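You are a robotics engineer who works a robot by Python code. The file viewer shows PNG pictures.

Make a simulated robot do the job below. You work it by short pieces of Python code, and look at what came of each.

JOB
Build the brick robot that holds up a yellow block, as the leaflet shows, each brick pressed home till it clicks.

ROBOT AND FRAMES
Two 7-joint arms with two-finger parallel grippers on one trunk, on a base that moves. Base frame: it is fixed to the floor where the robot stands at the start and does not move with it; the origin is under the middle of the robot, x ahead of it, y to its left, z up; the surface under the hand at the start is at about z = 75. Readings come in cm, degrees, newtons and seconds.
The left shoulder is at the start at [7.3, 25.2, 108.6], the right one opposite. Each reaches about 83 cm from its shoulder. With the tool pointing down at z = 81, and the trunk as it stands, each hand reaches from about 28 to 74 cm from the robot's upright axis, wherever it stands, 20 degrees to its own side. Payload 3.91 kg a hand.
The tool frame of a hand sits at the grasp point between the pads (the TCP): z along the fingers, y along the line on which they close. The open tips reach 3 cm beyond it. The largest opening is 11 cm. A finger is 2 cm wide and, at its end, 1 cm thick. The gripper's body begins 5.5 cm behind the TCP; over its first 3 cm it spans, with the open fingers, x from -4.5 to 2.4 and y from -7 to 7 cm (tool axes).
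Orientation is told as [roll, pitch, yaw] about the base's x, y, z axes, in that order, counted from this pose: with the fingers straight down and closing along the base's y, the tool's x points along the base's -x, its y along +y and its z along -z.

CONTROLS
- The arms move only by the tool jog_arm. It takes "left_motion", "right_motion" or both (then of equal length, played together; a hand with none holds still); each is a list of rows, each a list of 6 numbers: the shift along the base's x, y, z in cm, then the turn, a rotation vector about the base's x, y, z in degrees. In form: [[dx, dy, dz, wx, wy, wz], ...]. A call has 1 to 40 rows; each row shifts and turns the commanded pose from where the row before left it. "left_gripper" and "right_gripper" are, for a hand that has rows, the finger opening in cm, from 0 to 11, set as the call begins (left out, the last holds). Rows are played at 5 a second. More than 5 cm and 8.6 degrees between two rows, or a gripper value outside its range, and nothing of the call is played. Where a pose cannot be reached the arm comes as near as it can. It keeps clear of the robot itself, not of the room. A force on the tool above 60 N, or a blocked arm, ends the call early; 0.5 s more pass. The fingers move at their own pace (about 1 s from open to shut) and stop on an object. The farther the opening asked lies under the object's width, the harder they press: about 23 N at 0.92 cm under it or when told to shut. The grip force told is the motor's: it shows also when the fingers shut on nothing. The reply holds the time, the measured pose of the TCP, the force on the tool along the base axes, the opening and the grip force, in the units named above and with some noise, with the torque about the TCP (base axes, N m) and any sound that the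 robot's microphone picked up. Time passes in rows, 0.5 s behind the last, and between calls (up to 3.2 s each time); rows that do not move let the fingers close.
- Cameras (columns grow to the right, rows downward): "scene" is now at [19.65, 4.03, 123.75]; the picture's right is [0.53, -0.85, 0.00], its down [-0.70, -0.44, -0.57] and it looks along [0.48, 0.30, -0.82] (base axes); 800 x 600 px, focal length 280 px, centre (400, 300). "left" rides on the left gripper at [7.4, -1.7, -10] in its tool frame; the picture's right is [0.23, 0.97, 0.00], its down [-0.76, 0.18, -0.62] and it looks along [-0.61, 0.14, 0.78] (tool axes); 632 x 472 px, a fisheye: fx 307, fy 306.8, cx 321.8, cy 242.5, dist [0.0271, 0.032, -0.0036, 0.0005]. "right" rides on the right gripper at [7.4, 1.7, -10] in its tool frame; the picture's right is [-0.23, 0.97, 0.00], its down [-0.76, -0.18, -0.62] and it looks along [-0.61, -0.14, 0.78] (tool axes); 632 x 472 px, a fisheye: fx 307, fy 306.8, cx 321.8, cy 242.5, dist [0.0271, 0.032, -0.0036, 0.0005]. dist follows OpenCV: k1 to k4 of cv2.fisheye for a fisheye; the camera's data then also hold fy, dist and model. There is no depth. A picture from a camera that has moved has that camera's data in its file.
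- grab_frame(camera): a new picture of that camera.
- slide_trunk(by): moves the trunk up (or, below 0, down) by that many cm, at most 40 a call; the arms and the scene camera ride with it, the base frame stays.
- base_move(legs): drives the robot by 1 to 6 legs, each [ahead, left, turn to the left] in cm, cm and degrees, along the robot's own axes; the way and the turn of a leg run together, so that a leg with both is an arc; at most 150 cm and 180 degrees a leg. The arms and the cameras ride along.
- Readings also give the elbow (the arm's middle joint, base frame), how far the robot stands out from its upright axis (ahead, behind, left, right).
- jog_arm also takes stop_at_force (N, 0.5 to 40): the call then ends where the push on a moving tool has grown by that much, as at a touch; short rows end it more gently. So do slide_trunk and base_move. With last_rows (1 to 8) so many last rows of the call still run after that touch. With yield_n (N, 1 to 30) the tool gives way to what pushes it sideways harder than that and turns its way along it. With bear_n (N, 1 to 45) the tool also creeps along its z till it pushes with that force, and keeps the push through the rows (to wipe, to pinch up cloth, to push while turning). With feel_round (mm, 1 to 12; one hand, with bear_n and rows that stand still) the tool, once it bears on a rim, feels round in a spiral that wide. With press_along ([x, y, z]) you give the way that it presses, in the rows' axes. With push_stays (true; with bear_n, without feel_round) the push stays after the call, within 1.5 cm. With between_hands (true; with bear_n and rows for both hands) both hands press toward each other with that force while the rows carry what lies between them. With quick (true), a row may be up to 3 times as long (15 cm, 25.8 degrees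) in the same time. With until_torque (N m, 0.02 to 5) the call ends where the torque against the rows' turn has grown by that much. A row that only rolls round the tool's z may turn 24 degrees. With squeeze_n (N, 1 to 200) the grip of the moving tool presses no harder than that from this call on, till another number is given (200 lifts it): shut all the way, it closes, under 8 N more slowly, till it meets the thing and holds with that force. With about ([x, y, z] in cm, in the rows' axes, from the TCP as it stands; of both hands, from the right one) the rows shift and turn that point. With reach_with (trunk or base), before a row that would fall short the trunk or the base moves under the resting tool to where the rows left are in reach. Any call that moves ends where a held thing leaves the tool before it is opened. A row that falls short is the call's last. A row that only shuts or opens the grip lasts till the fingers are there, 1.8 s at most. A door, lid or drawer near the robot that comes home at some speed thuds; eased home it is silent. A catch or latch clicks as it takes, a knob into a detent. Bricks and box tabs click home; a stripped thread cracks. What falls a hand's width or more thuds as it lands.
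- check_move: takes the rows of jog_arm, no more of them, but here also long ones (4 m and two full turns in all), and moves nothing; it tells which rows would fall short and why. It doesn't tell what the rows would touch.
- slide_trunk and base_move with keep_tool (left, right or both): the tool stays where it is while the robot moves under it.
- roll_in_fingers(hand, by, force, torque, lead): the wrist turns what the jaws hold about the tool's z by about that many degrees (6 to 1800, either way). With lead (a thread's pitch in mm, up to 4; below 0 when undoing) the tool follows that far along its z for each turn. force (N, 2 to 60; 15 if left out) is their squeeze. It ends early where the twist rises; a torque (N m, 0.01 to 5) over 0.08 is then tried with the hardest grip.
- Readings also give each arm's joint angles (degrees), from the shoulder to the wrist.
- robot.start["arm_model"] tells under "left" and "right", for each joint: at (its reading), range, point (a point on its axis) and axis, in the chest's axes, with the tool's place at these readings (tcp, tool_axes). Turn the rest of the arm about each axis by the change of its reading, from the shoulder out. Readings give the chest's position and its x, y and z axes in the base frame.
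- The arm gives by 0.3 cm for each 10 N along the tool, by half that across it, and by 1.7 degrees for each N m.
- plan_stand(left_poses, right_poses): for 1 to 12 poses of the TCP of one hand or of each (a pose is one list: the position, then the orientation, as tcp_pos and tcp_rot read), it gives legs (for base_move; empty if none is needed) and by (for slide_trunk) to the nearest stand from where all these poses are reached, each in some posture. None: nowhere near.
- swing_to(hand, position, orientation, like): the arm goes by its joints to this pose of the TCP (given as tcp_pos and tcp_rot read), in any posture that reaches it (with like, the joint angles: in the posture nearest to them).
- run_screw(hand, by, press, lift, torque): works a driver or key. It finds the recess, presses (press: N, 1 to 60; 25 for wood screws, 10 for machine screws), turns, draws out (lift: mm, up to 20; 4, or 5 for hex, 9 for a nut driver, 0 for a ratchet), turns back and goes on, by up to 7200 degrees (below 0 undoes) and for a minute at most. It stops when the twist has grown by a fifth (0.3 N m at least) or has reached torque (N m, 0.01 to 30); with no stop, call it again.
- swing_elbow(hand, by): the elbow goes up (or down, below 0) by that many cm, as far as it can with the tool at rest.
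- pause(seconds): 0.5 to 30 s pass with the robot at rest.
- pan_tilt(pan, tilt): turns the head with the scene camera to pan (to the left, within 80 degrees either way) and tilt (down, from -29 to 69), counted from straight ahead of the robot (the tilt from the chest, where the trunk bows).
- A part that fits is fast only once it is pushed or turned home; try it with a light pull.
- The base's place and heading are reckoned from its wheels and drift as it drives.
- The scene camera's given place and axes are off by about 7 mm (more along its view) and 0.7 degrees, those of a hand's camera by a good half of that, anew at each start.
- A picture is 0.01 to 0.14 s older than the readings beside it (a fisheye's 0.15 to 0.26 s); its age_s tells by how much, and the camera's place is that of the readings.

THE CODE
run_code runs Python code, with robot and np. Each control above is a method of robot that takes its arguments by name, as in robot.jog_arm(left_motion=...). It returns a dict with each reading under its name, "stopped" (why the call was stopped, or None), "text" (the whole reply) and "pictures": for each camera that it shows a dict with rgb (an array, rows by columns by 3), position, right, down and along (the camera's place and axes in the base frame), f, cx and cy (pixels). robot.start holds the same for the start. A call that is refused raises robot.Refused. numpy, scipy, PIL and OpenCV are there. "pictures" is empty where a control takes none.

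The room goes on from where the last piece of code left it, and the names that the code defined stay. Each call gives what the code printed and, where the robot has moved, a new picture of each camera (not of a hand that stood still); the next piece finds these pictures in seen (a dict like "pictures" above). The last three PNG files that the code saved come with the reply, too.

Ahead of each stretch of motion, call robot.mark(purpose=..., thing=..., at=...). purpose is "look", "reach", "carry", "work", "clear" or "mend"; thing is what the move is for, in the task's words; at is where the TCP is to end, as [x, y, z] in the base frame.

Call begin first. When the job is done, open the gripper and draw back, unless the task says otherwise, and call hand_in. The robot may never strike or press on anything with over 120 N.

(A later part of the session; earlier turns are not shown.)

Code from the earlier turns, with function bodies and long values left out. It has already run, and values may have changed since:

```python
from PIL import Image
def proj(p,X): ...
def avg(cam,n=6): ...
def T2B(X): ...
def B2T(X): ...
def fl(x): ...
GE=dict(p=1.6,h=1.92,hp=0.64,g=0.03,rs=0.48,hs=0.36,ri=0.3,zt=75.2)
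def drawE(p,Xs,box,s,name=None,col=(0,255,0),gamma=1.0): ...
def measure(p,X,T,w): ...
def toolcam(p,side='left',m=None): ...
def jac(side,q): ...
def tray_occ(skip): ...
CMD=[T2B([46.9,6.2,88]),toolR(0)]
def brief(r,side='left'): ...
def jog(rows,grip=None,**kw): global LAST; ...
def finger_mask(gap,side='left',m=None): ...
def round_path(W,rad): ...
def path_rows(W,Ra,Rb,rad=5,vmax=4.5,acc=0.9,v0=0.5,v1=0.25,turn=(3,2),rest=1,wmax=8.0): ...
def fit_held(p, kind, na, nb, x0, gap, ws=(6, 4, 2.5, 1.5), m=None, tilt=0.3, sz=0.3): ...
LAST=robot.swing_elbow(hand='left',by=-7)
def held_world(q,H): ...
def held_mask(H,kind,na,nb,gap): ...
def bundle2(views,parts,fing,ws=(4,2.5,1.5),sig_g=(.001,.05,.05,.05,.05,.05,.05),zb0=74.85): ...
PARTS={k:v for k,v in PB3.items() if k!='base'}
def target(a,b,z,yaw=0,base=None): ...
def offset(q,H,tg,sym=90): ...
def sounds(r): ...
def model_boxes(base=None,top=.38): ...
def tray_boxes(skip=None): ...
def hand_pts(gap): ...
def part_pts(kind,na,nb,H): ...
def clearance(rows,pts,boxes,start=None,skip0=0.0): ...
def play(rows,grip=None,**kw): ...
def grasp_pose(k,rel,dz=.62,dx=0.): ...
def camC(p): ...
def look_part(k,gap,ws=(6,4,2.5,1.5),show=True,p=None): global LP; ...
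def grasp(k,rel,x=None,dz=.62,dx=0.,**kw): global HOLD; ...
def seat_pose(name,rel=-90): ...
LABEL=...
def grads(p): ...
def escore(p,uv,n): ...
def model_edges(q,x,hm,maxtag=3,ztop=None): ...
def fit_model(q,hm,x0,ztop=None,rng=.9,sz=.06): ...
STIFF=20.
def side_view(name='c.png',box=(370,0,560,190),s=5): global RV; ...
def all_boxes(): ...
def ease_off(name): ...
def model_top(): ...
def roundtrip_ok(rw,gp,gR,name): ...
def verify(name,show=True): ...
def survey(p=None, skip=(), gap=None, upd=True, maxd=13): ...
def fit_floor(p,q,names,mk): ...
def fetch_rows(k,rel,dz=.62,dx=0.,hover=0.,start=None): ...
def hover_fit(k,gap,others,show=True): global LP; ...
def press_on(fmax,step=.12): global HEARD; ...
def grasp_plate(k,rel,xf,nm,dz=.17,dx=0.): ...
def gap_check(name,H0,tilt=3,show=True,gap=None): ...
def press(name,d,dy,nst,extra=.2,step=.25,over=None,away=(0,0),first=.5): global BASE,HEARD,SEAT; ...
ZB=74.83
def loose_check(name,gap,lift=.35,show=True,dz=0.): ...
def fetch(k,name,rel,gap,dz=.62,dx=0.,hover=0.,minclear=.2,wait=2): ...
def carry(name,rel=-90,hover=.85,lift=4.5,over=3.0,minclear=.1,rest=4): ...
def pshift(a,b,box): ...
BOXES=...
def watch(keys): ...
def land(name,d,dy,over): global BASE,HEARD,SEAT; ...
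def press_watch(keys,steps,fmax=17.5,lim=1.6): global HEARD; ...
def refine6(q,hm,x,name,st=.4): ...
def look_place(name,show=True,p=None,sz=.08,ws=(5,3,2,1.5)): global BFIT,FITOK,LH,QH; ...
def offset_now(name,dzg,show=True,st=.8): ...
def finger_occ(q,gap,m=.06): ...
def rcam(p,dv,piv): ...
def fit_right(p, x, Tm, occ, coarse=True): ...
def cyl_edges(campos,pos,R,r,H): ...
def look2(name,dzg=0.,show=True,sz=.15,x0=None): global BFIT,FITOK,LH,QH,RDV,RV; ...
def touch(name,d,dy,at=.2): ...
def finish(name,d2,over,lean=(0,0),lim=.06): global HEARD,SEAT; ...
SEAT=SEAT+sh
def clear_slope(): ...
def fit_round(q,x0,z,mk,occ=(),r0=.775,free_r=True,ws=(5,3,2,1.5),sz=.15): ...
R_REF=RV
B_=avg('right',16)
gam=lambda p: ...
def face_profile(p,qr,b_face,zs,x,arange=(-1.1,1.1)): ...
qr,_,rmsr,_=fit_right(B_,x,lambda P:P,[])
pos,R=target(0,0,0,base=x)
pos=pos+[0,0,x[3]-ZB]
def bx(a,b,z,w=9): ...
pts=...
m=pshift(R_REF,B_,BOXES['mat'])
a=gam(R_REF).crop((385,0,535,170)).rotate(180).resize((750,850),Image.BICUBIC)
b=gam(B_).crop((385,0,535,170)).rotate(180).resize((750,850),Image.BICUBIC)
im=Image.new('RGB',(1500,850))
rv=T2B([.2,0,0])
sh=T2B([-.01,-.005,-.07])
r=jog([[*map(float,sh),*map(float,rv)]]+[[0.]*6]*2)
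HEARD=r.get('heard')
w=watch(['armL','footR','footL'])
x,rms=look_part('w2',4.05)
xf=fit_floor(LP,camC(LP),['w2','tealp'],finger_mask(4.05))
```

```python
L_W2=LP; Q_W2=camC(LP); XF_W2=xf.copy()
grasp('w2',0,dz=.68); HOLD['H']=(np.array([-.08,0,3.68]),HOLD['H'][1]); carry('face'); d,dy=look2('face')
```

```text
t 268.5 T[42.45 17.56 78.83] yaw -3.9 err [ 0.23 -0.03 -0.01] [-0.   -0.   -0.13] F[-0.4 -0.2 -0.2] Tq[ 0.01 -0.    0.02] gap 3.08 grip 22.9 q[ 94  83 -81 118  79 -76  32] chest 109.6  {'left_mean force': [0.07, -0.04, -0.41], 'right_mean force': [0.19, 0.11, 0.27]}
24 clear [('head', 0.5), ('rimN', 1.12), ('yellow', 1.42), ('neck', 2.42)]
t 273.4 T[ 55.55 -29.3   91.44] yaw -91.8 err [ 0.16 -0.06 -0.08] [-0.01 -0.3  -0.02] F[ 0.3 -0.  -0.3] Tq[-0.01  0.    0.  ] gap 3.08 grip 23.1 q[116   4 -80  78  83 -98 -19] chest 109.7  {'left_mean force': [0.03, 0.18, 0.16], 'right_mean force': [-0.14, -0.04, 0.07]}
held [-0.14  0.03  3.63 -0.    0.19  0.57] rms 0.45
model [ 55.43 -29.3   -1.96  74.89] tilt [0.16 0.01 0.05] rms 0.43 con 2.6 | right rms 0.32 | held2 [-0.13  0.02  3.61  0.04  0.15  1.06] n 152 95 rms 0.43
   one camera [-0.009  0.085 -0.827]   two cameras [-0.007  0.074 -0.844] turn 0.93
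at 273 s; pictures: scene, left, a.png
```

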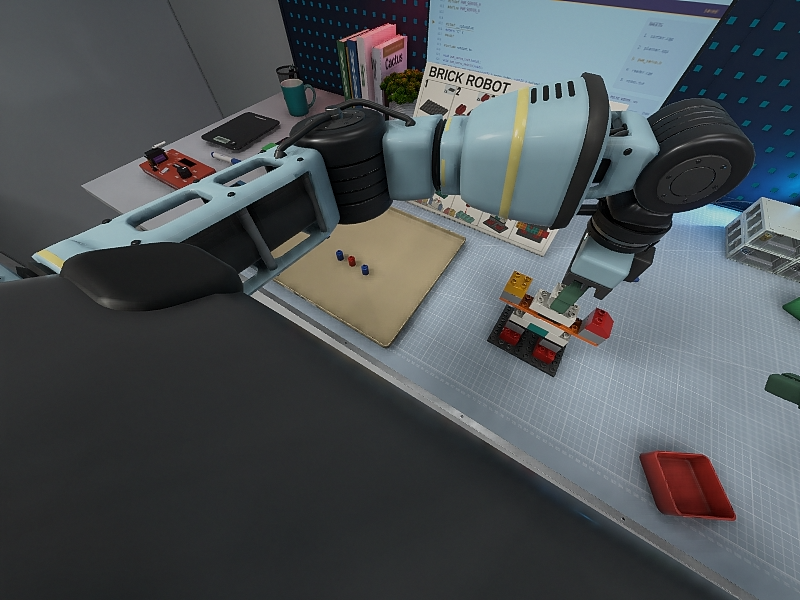

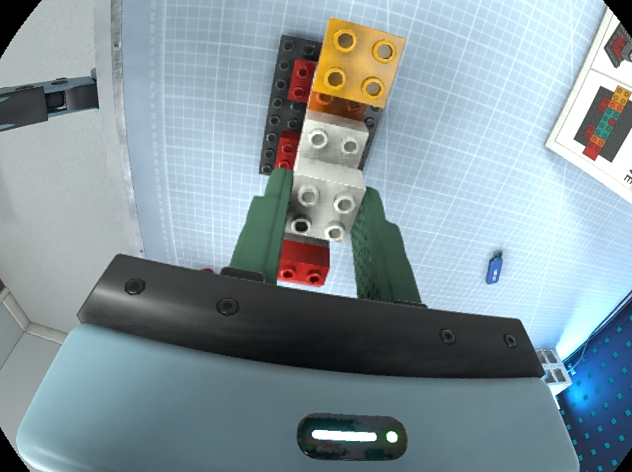

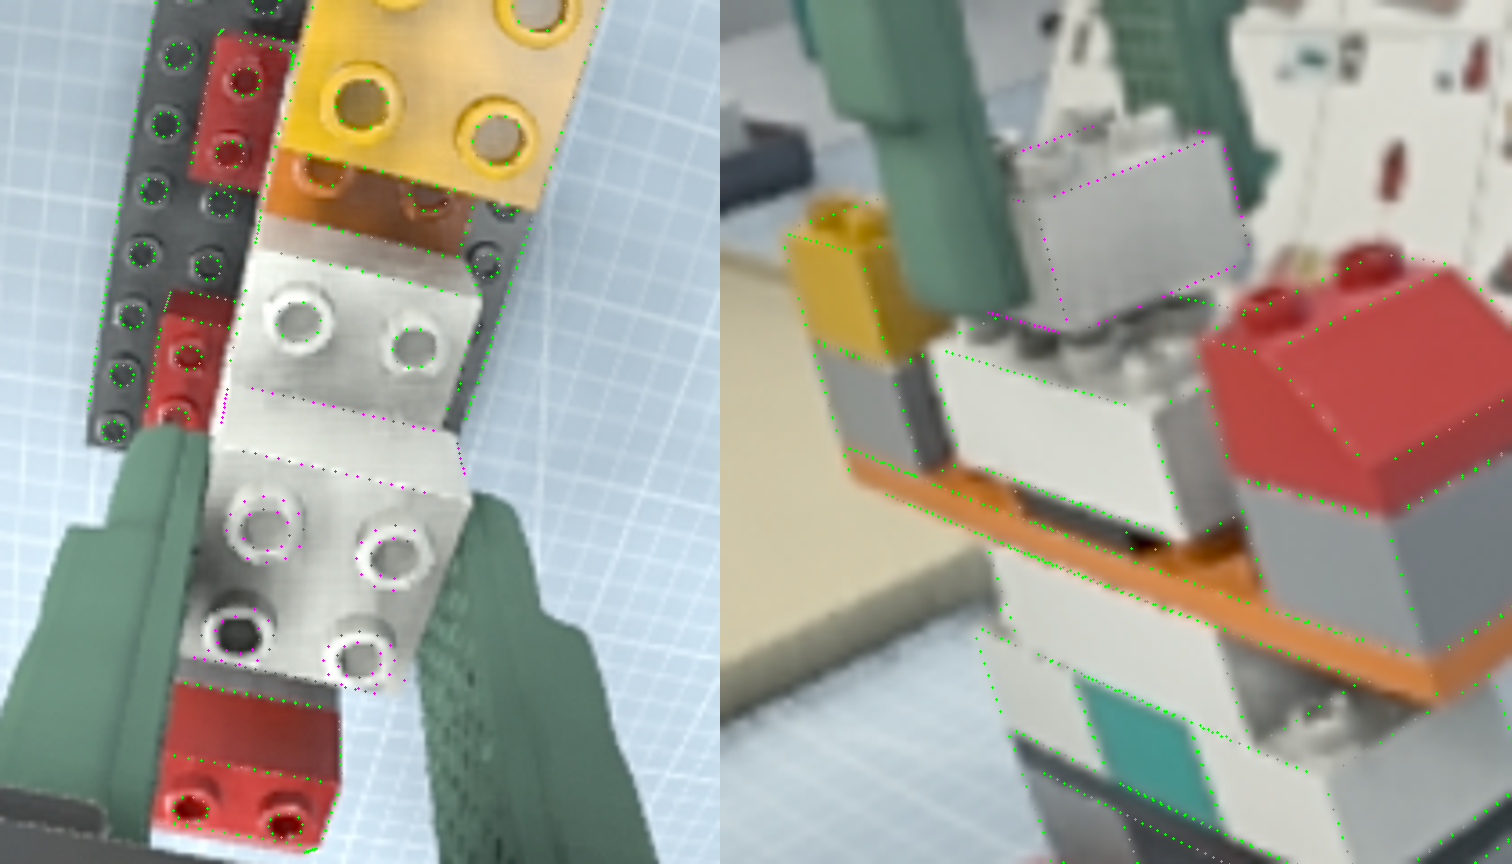

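```python
d=d+T2B([0,-.02,0]); d2,dy2,fz=touch('face',d,.45)
if np.hypot(*d2[:2])<.055 and d2[2]>-.39:
    finish('face',d2,.72); print(HEARD)
    if not HEARD: press_on(19)
    print(HEARD); look2('face',SEAT[2]-CMD[0][2])
```

```text
t 274.7 T[ 55.67 -29.16  90.78] yaw -91.3 err [ 0.29  0.03 -0.1 ] [ 0.3  -0.01  0.03] F[-0.3  0.5  2. ] Tq[-0.01 -0.04  0.  ] gap 3.08 grip 23.0 q[115   3 -81  78  83 -98 -18] chest 109.7  {'left_mean force': [0.14, 0.49, 1.99], 'right_mean force': [-0.21, -0.15, 0.09]}
held [-0.14  0.02  3.63  0.02  0.15  0.19] rms 0.43
model [ 55.4  -29.28  -2.09  74.9 ] tilt [0.02 0.09 0.02] rms 0.42 con 3.0 | right rms 0.29 | held2 [-0.11  0.03  3.58  0.03  0.14  0.94] n 151 84 rms 0.45
   one camera [-0.002  0.029 -0.29 ]   two cameras [-0.005  0.003 -0.335] turn 0.20
t 276.2 T[ 55.6  -29.3   90.59] yaw -91.3 err [ 0.21 -0.12  0.63] [ 0.2  -0.1   0.03] F[ 0.5 -0.6 13.1] Tq[ 0.04  0.02 -0.02] gap 3.08 grip 23.5 q[115   3 -81  78  82 -97 -18] chest 109.9  {'left_mean force': [0.02, 0.99, 12.53], 'right_mean force': [0.05, 0.33, 0.02], 'heard': 'click'}
click
click
held [-0.13  0.02  3.59  0.03 -0.01 -0.02] rms 0.62
model [ 55.41 -29.28  -1.99  74.93] tilt [0.05 0.06 0.03] rms 0.41 con 3.0 | right rms 0.32 | held2 [-0.12  0.03  3.59 -0.01  0.09  0.72] n 151 71 rms 0.53
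   one camera [0.001 0.017 0.008]   two cameras [-0.011  0.013  0.009] turn -0.01
at 276 s; pictures: scene, left, a.png
```

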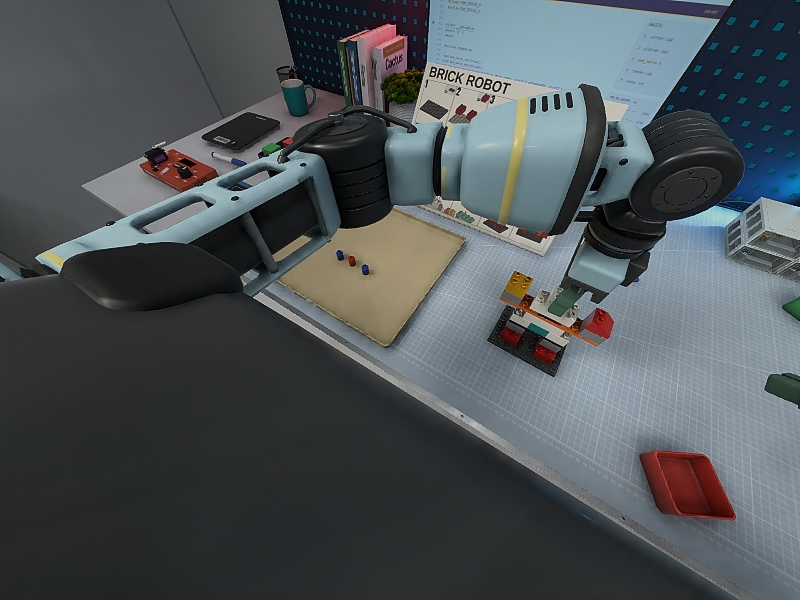

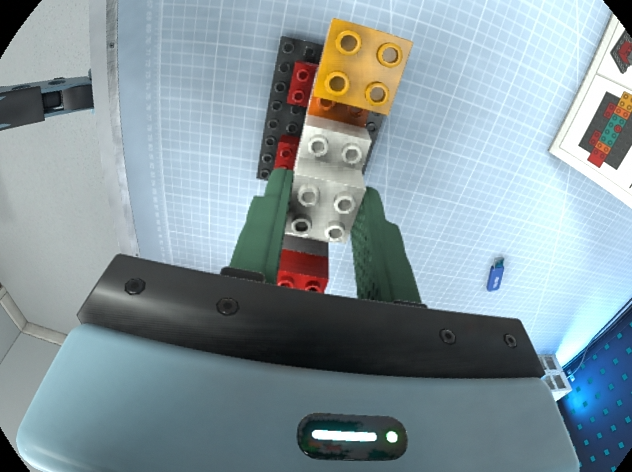

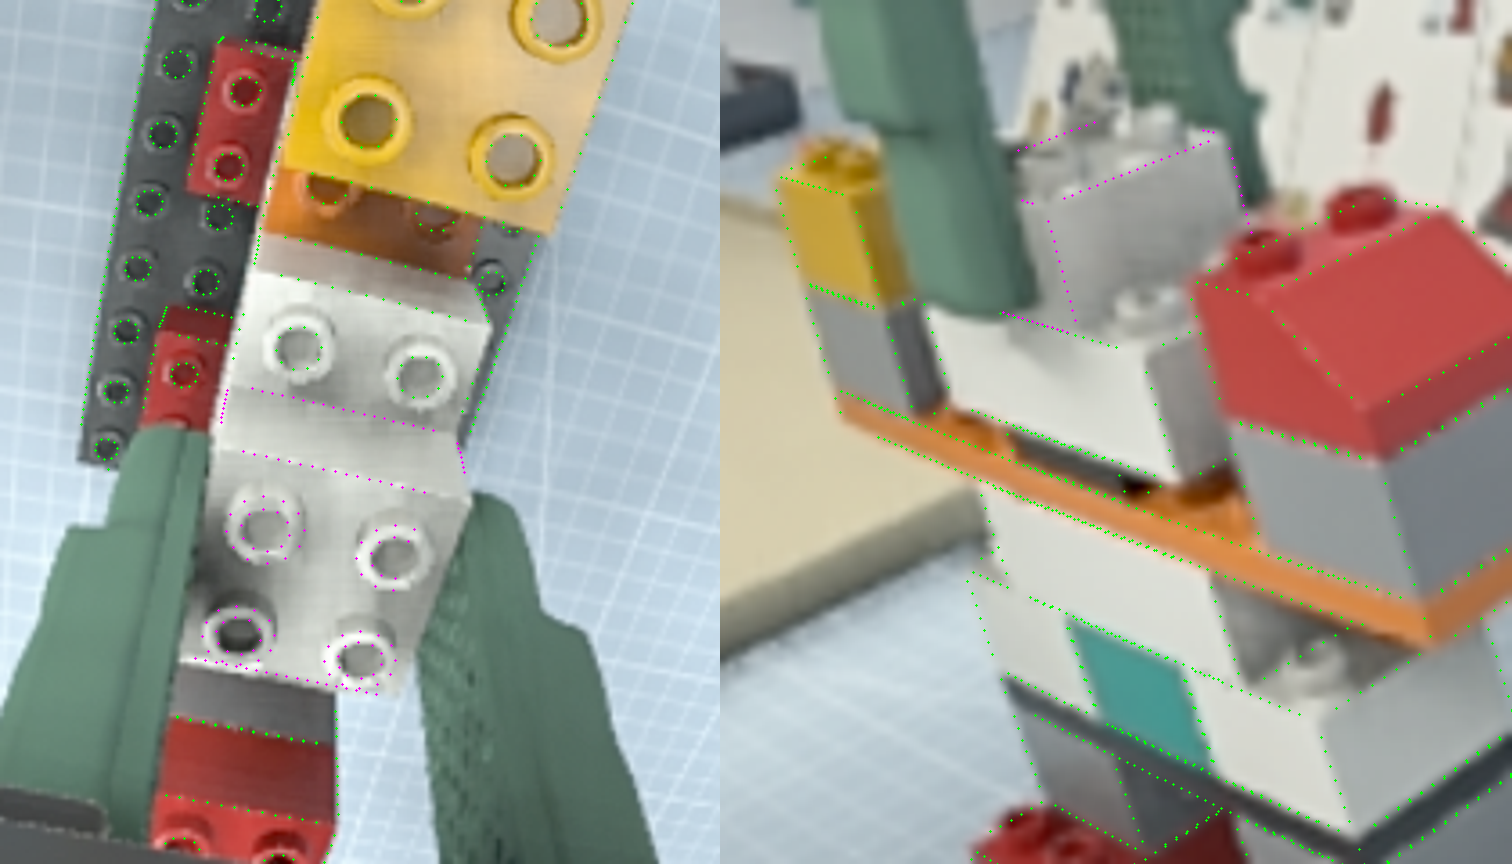

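```python
ease_off('face'); fetch('b2','eyeL',-92,4.05,dz=.95,dx=.4)
def look_round(k,gap,show=True):
    global LP
    LP=avg('left',6); q=camC(LP); mk=finger_mask(gap); xr,rms,X=fit_round(q,PARTS[k][3:5],GE['zt'],mk,tray_occ(k),r0=GE['rr'],free_r=False,sz=.12)
    loc=(T2B([xr[0],xr[1],xr[2]])-CMD[0])@CMD[1]; print(k,'seen',xr.round(2),'map',np.round(PARTS[k][3:5],2),'rms %.2f'%rms,'in tool',loc.round(2))
    if show: c=proj(q,X).mean(0).astype(int); drawE(q,X,(c[0]-80,c[1]-70,c[0]+80,c[1]+70),5,'a.png',gamma=.7)
    return xr,loc
xr,loc=look_round('b2',4.05)
A=avg('left',10); a=gam(A).crop((500,270,632,472)).rotate(90,expand=True); a.resize((a.width*7,a.height*7),Image.LANCZOS).save('b.png')
```

```text
t 277.2 T[ 55.53 -29.1   90.73] yaw -91.3 err [0.15 0.09 0.02] [ 0.3  -0.01  0.03] F[ 0.   0.  -2.4] Tq[ 0.02 -0.01  0.01] gap 3.08 grip 23.1 q[117   4 -82  78  84 -97 -18] chest 109.4  
20 clear [('face', 0.39), ('head', 1.11), ('b2', 1.23), ('rr', 2.16)] every row is in reach
t 281.8 T[52.25 14.28 79.19] yaw -91.9 err [0.02 0.09 0.08] [ 0.1 -0.1  0.1] F[-0.   0.2 -0.2] Tq[ 0.   -0.02 -0.01] gap 4.09 grip 0.0 q[ 98  66 -80 101  79 -82 -58] chest 109.7  
b2 seen [52.24 13.99 75.1   0.76] map [52.22 13.79] rms 0.50 in tool [-0.21  0.02  4.01]
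at 282 s; pictures: scene, left, a.png, b.png
```

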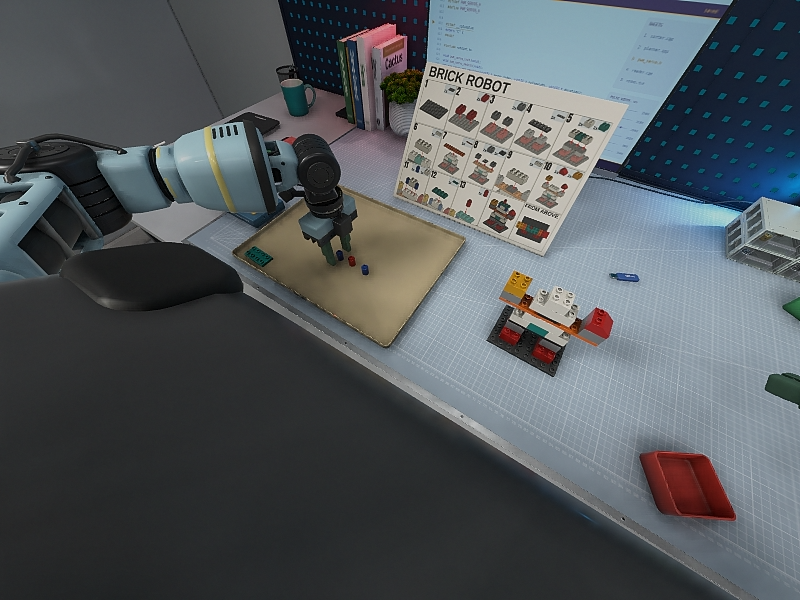

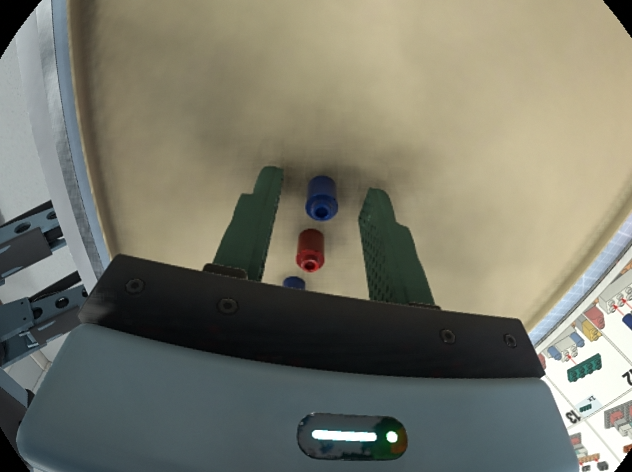

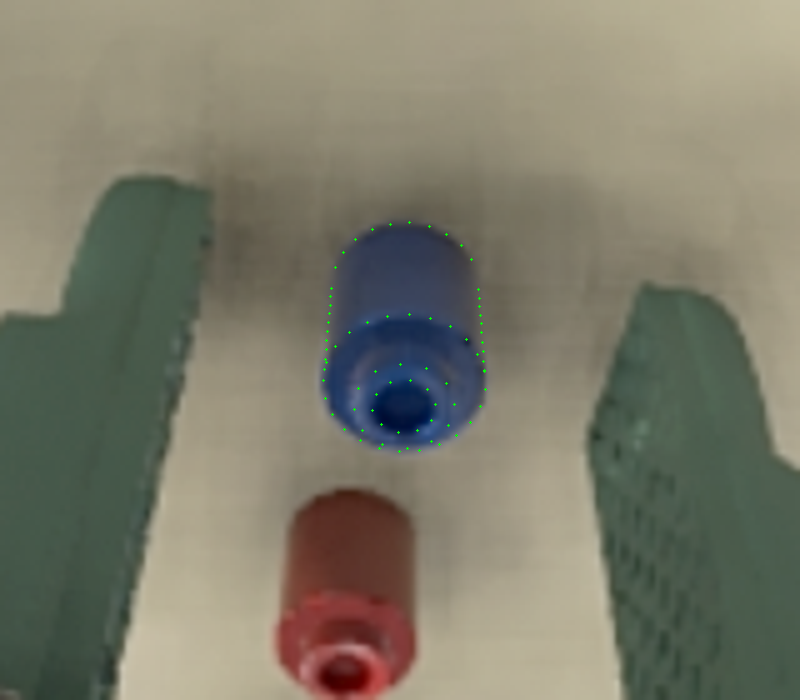

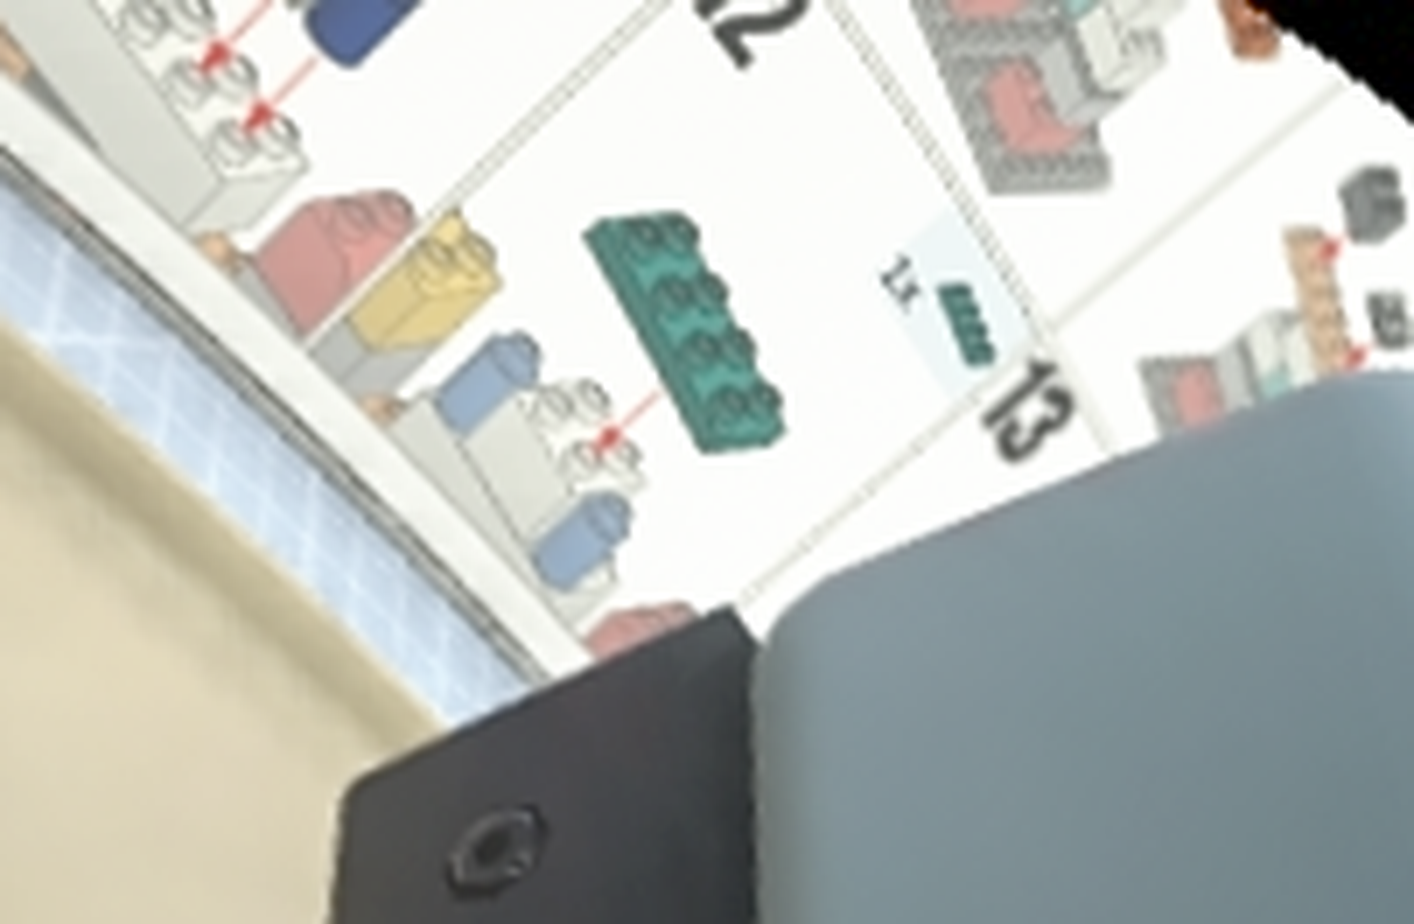

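```python
def grasp_round(k,xr,dx,dz=.95,rel=-92):
    PARTS[k][3:5]=list(xr[:2]); dzc=dz+np.clip(xr[2]-GE['zt'],-.08,.08)*.5; gp,gR=grasp_pose(k,rel,dzc,dx); dd=gp-CMD[0]
    if np.linalg.norm(dd)>.07: play([[*map(float,dd),0,0,0],[0.]*6],2.3)
    else: PARTS[k][3:5]=list(np.array(PARTS[k][3:5])-B2T(dd)[:2]); dzc-=dd[2]
    grasp(k,rel,dz=dzc,dx=dx); HOLD['H']=(np.array([-dx,0,3+dz-.03]),HOLD['H'][1])
grasp_round('b2',xr,.4)
A=avg('left',6); H,XH=fit_held(A,*HOLD['kind'],HOLD['H'],HOLD['gap'],sz=.05,ws=(3,2,1.5)); drawE(toolcam(A),XH,(255,140,385,260),7,'a.png',gamma=.7);
```

```text
t 282.3 T[52.49 14.38 79.09] yaw -91.9 err [ 0.23 -0.    0.01] [ 0.1 -0.1  0.1] F[ 0.  -0.2 -0.6] Tq[-0.01  0.01  0.  ] gap 2.30 grip 0.1 q[ 98  66 -80 100  79 -82 -58] chest 109.7  
t 282.9 T[52.49 14.38 79.09] yaw -91.9 err [ 0.23 -0.    0.01] [ 0.1 -0.1  0.1] F[ 0.6 -0.3 -0.1] Tq[-0.06  0.01  0.01] gap 1.46 grip 23.3 q[ 98  66 -80 100  79 -82 -58] chest 109.7  {'left_mean force': [0.13, -0.19, 0.02], 'right_mean force': [-0.22, -0.01, -0.1]}
held [-0.48  0.02  3.92  0.    0.04 -0.  ] rms 0.40
at 283 s; pictures: scene, left, a.png
```

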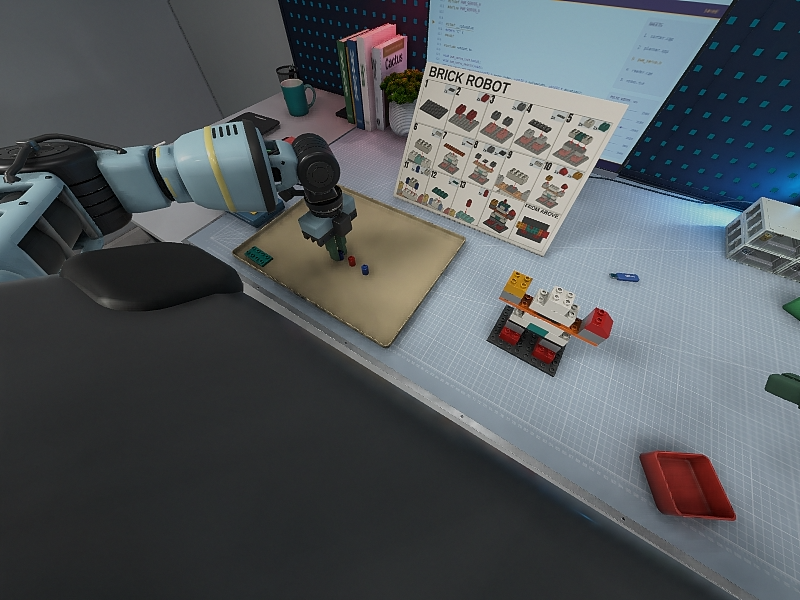

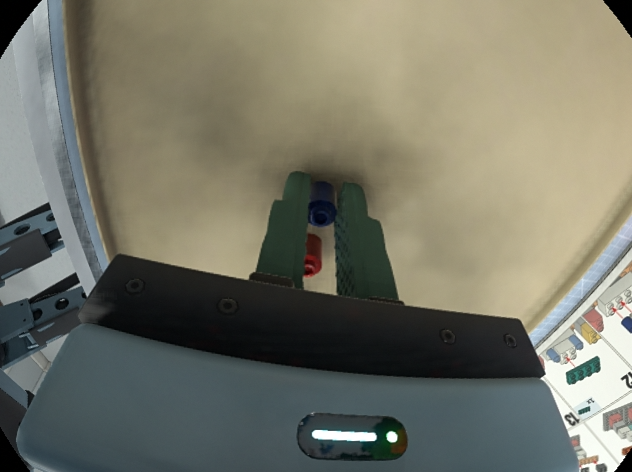

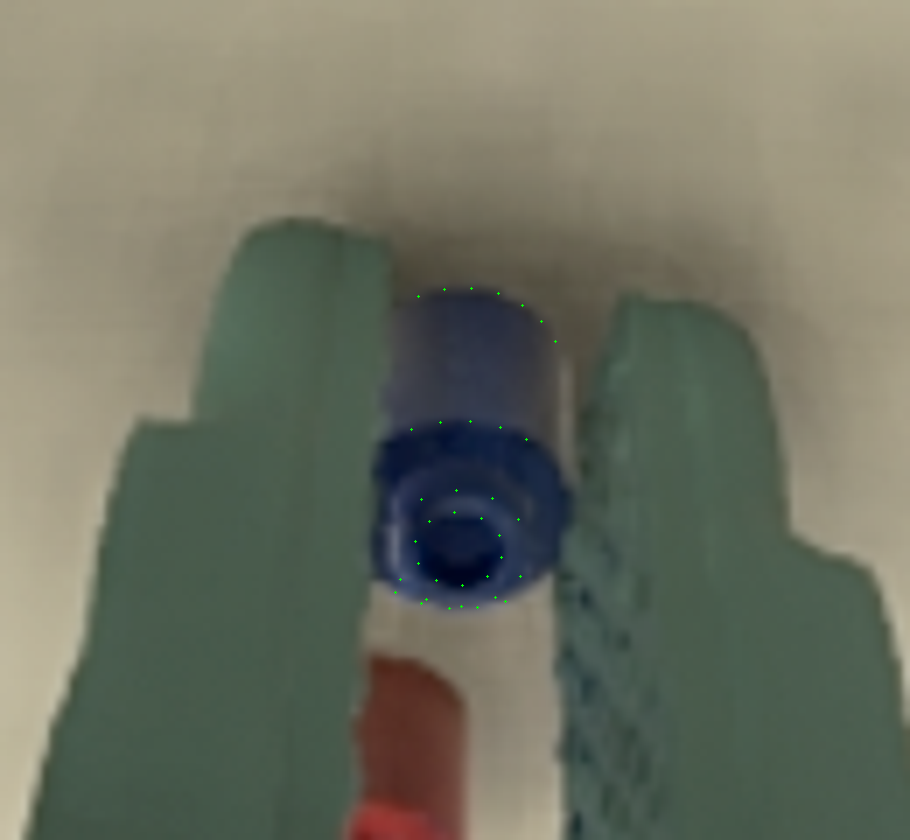

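```python
HOLD['H']=(np.array([-.47,.02,3.92]),HOLD['H'][1])
def carry2(name,away=(0,0),rel=-90,hover=.85,lift=4.5,over=3.0,minclear=.1,rest=4):
    sp,sR=seat_pose(name,rel); hv=sp+T2B([away[0],away[1],hover]); z1=CMD[0][2]+lift; top_=hv+[0,0,over]
    need=model_top()+HOLD['H'][0][2]+1.6
    top_[2]=max(top_[2],need+.8); W=[CMD[0],np.r_[CMD[0][:2],max(z1,z1+.55*(top_[2]-z1))],top_,hv]
    rw=path_rows(W,CMD[1],sR,rad=[(W[1][2]-CMD[0][2]-2.2,8),(4.5,min(top_[2]-hv[2]-1.6,2.6))],turn=(3.5,3.5),v1=.15,rest=rest)
    P=np.vstack([hand_pts(HOLD['gap']),part_pts(*HOLD['kind'],HOLD['H'])])
    cl=clearance(rw,P,all_boxes(),skip0=.3); print(len(rw),'clear',cl); assert cl[0][1]>minclear
    robot.mark(purpose='carry',thing=LABEL[name],at=fl(sp)); play(rw)
carry2('eyeL',away=(0,.3),minclear=.25); d,dy=look2('eyeL',sz=.07)
```

```text
21 clear [('face', 0.35), ('head', 0.5), ('yellow', 0.67), ('handL', 1.77)]
t 287.2 T[ 54.66 -26.21  91.58] yaw -91.9 err [-0.04 -0.11 -0.18] [ 0.1  -0.1   0.06] F[-0.6  0.1 -0.1] Tq[0.01 0.02 0.  ] gap 1.46 grip 23.5 q[117   9 -80  85  85 -98 -17] chest 109.4  {'left_mean force': [0.21, 0.26, 0.14], 'right_mean force': [-0.2, -0.04, -0.11]}
held [-0.5   0.02  3.91 -0.02  0.07 -0.  ] rms 0.48
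model [ 55.56 -29.15  -1.81  74.94] tilt [0.13 0.11 0.07] rms 0.42 con 2.5 | right rms 0.33 | held2 [-0.48  0.01  3.89 -0.01  0.03 -0.  ] n 35 28 rms 0.24
   one camera [ 0.119 -0.132 -0.741]   two cameras [ 0.136 -0.152 -0.759] turn 0.00
at 287 s; pictures: scene, left, a.png
```

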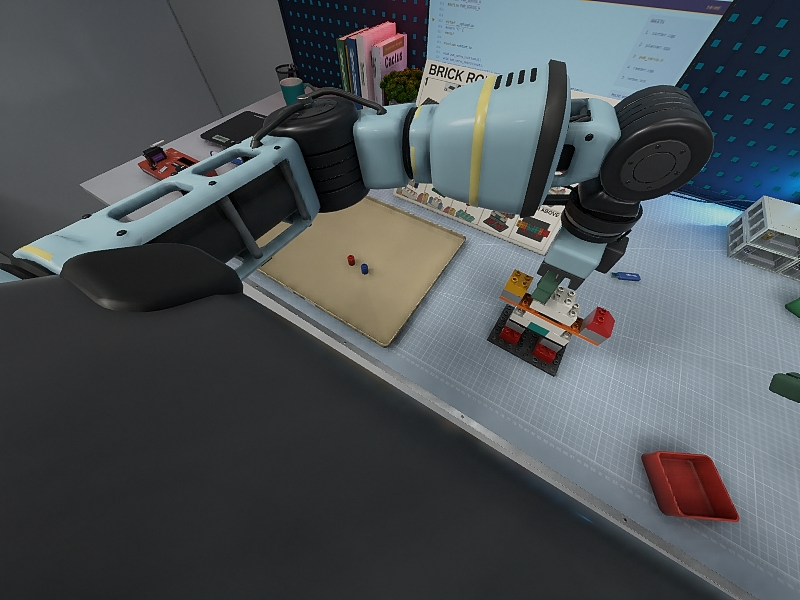

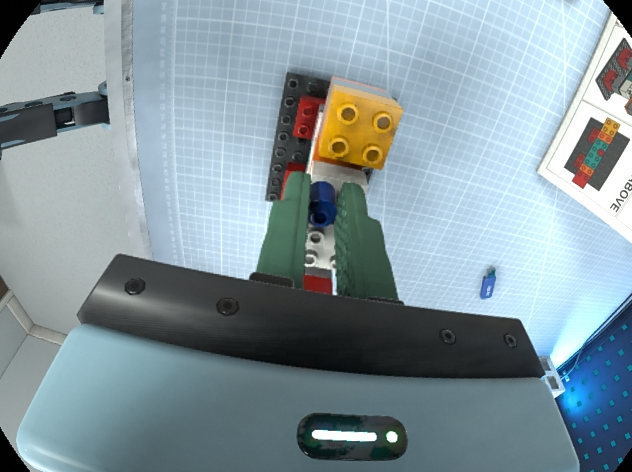

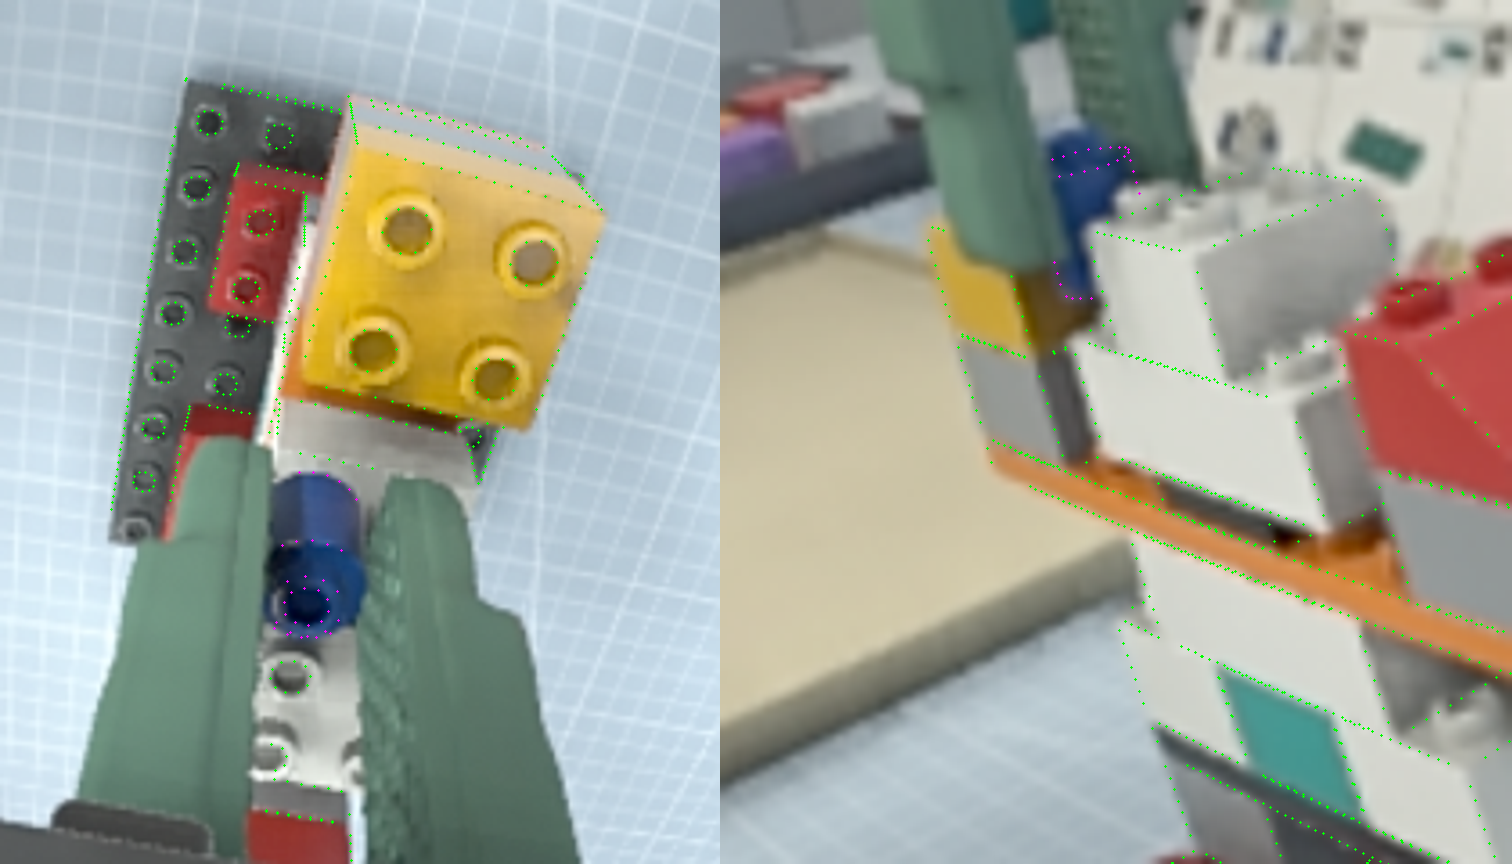

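```python
d=d+T2B([-.03,0,0]); land('eyeL',d,0.,-.36); fz=LAST['left_mean force'][2]; d2,dy2=look2('eyeL',max(fz,0)/STIFF,sz=.07)
```

```text
t 288.3 T[ 54.98 -26.33  91.34] yaw -91.9 err [ 0.17 -0.07 -0.02] [ 0.1  -0.1   0.06] F[ 0.2 -0.2 -0.3] Tq[ 0.02 -0.04 -0.02] gap 1.46 grip 22.8 q[116   9 -81  85  85 -98 -18] chest 109.4  {'left_mean force': [-0.14, 0.01, -0.37], 'right_mean force': [-0.41, 0.27, -0.04]}
held [-0.49  0.02  3.91 -0.03  0.05  0.  ] rms 0.57
model [ 55.49 -29.24  -1.85  74.92] tilt [0.11 0.06 0.05] rms 0.44 con 2.6 | right rms 0.34 | held2 [-0.51  0.04  3.94 -0.01  0.04 -0.  ] n 37 22 rms 0.37
   one camera [-0.047 -0.073 -0.366]   two cameras [-0.061 -0.051 -0.332] turn 0.00
at 288 s; pictures: scene, left, a.png
```

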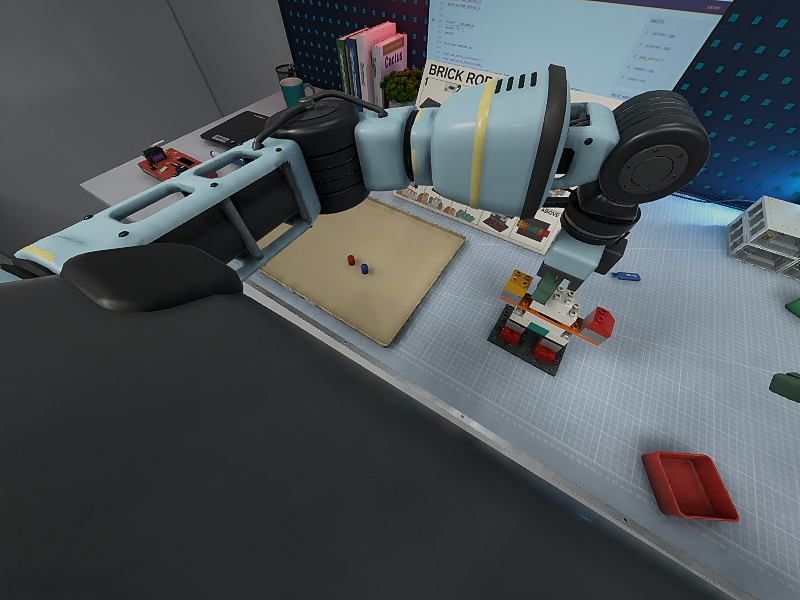

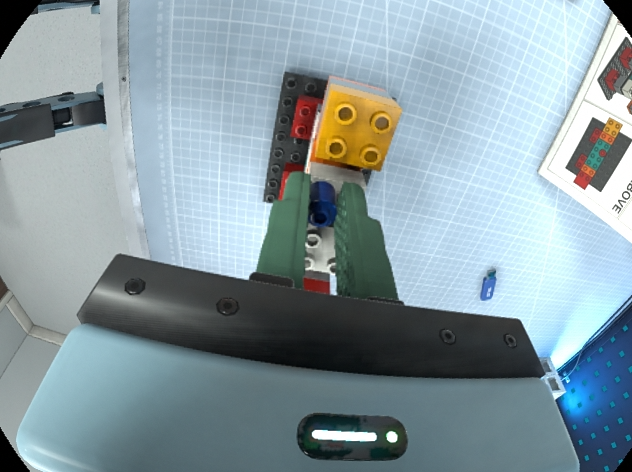

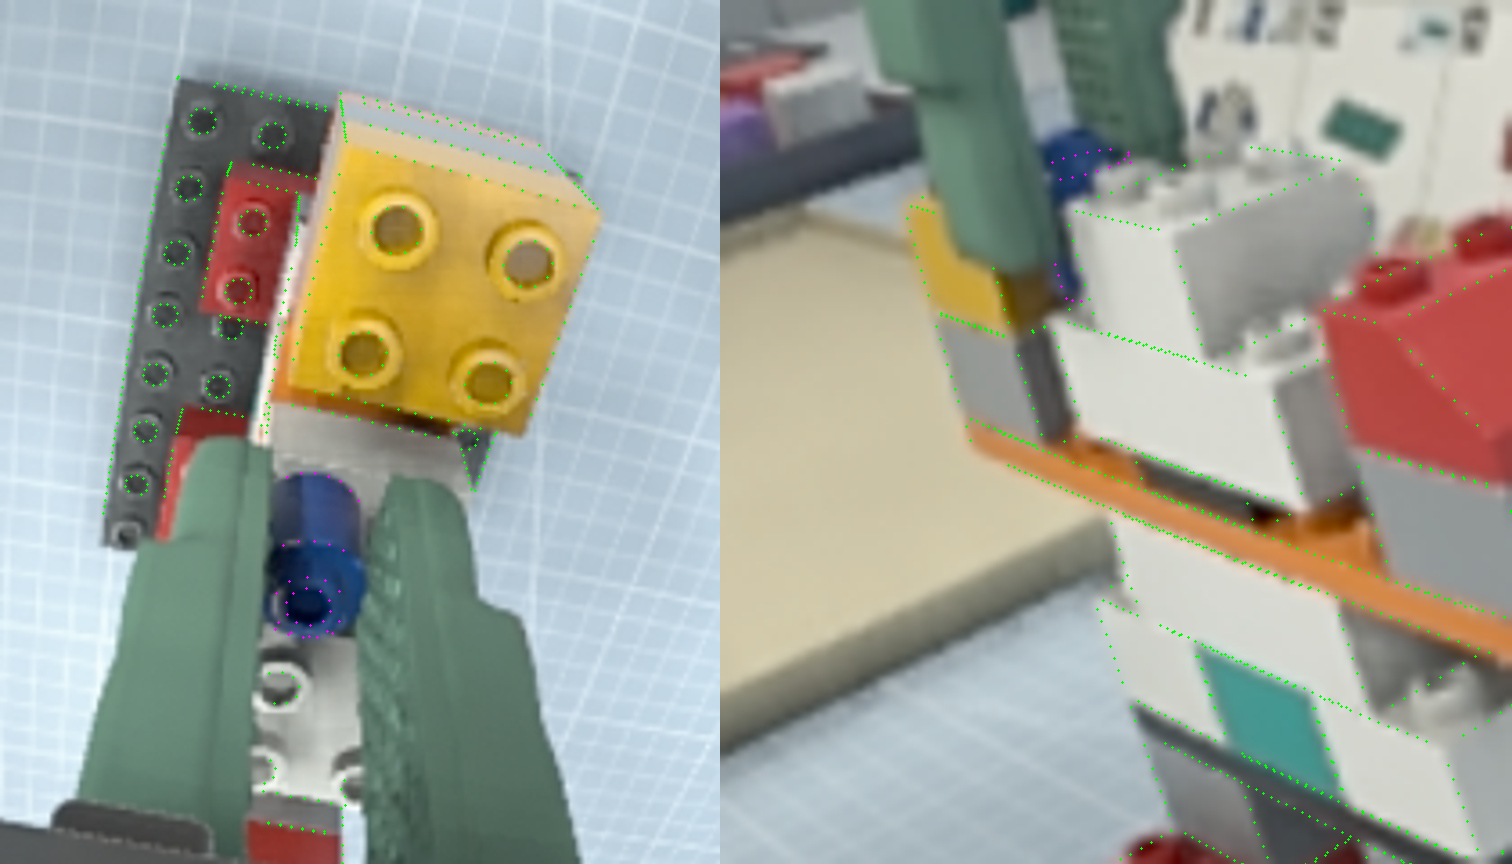

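```python
sh=T2B([-.04,-.065,0]); SEAT=SEAT+sh
r=play([[float(sh[0]),float(sh[1]),0,0,0,0],[0,0,-.15,0,0,0],[0,0,-.15,0,0,0]]+[[0.]*6]*2); HEARD=r.get('heard'); fz=r['left_mean force'][2]
d2,dy2=look2('eyeL',max(fz,0)/STIFF,sz=.04); print(fz,HEARD)
if fz<4.5 and np.hypot(*d2[:2])<.07 and not HEARD:
    finish('eyeL',d2,.28,lim=.07); print(HEARD)
    if not HEARD: press_on(9,step=.08)
    print(HEARD); look2('eyeL',SEAT[2]-CMD[0][2],sz=.04)
```

```text
t 289.4 T[ 54.96 -26.4   91.19] yaw -91.9 err [ 0.19 -0.08  0.13] [ 0.09 -0.2   0.06] F[-0.   0.7  4. ] Tq[ 0.03 -0.03 -0.01] gap 1.46 grip 22.9 q[116   9 -81  85  84 -98 -17] chest 109.4  {'left_mean force': [-0.25, 0.49, 3.5], 'right_mean force': [0.18, 0.2, 0.0]}
held [-0.49  0.02  3.91 -0.03  0.05  0.  ] rms 0.48
model [ 55.51 -29.21  -1.93  74.9 ] tilt [0.08 0.05 0.05] rms 0.40 con 2.6 | right rms 0.33 | held2 [-0.48  0.02  3.9  -0.02  0.01 -0.  ] n 37 21 rms 0.40
   one camera [-0.002  0.02  -0.259]   two cameras [-0.002  0.013 -0.27 ] turn 0.00
3.5 None
t 290.3 T[ 54.77 -26.36  90.96] yaw -91.8 err [ 0.   -0.04  0.24] [-0.3  -0.09  0.16] F[ 0.9 -1.5  3.5] Tq[-0.08 -0.04  0.02] gap 1.46 grip 23.3 q[116   9 -81  85  84 -98 -17] chest 109.4  {'left_mean force': [2.0, -0.42, 4.17], 'right_mean force': [-0.34, 0.28, -0.26], 'heard': 'click'}
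click
click
held [-0.49  0.01  3.9  -0.03  0.07 -0.  ] rms 0.61
model [ 55.51 -29.23  -1.99  74.93] tilt [0.09 0.05 0.05] rms 0.40 con 2.6 | right rms 0.33 | held2 [-0.49  0.03  3.91 -0.02  0.04 -0.  ] n 37 10 rms 0.32
   one camera [0.01  0.02  0.002]   two cameras [-0.007  0.02   0.008] turn 0.00
at 290 s; pictures: scene, left, a.png
```

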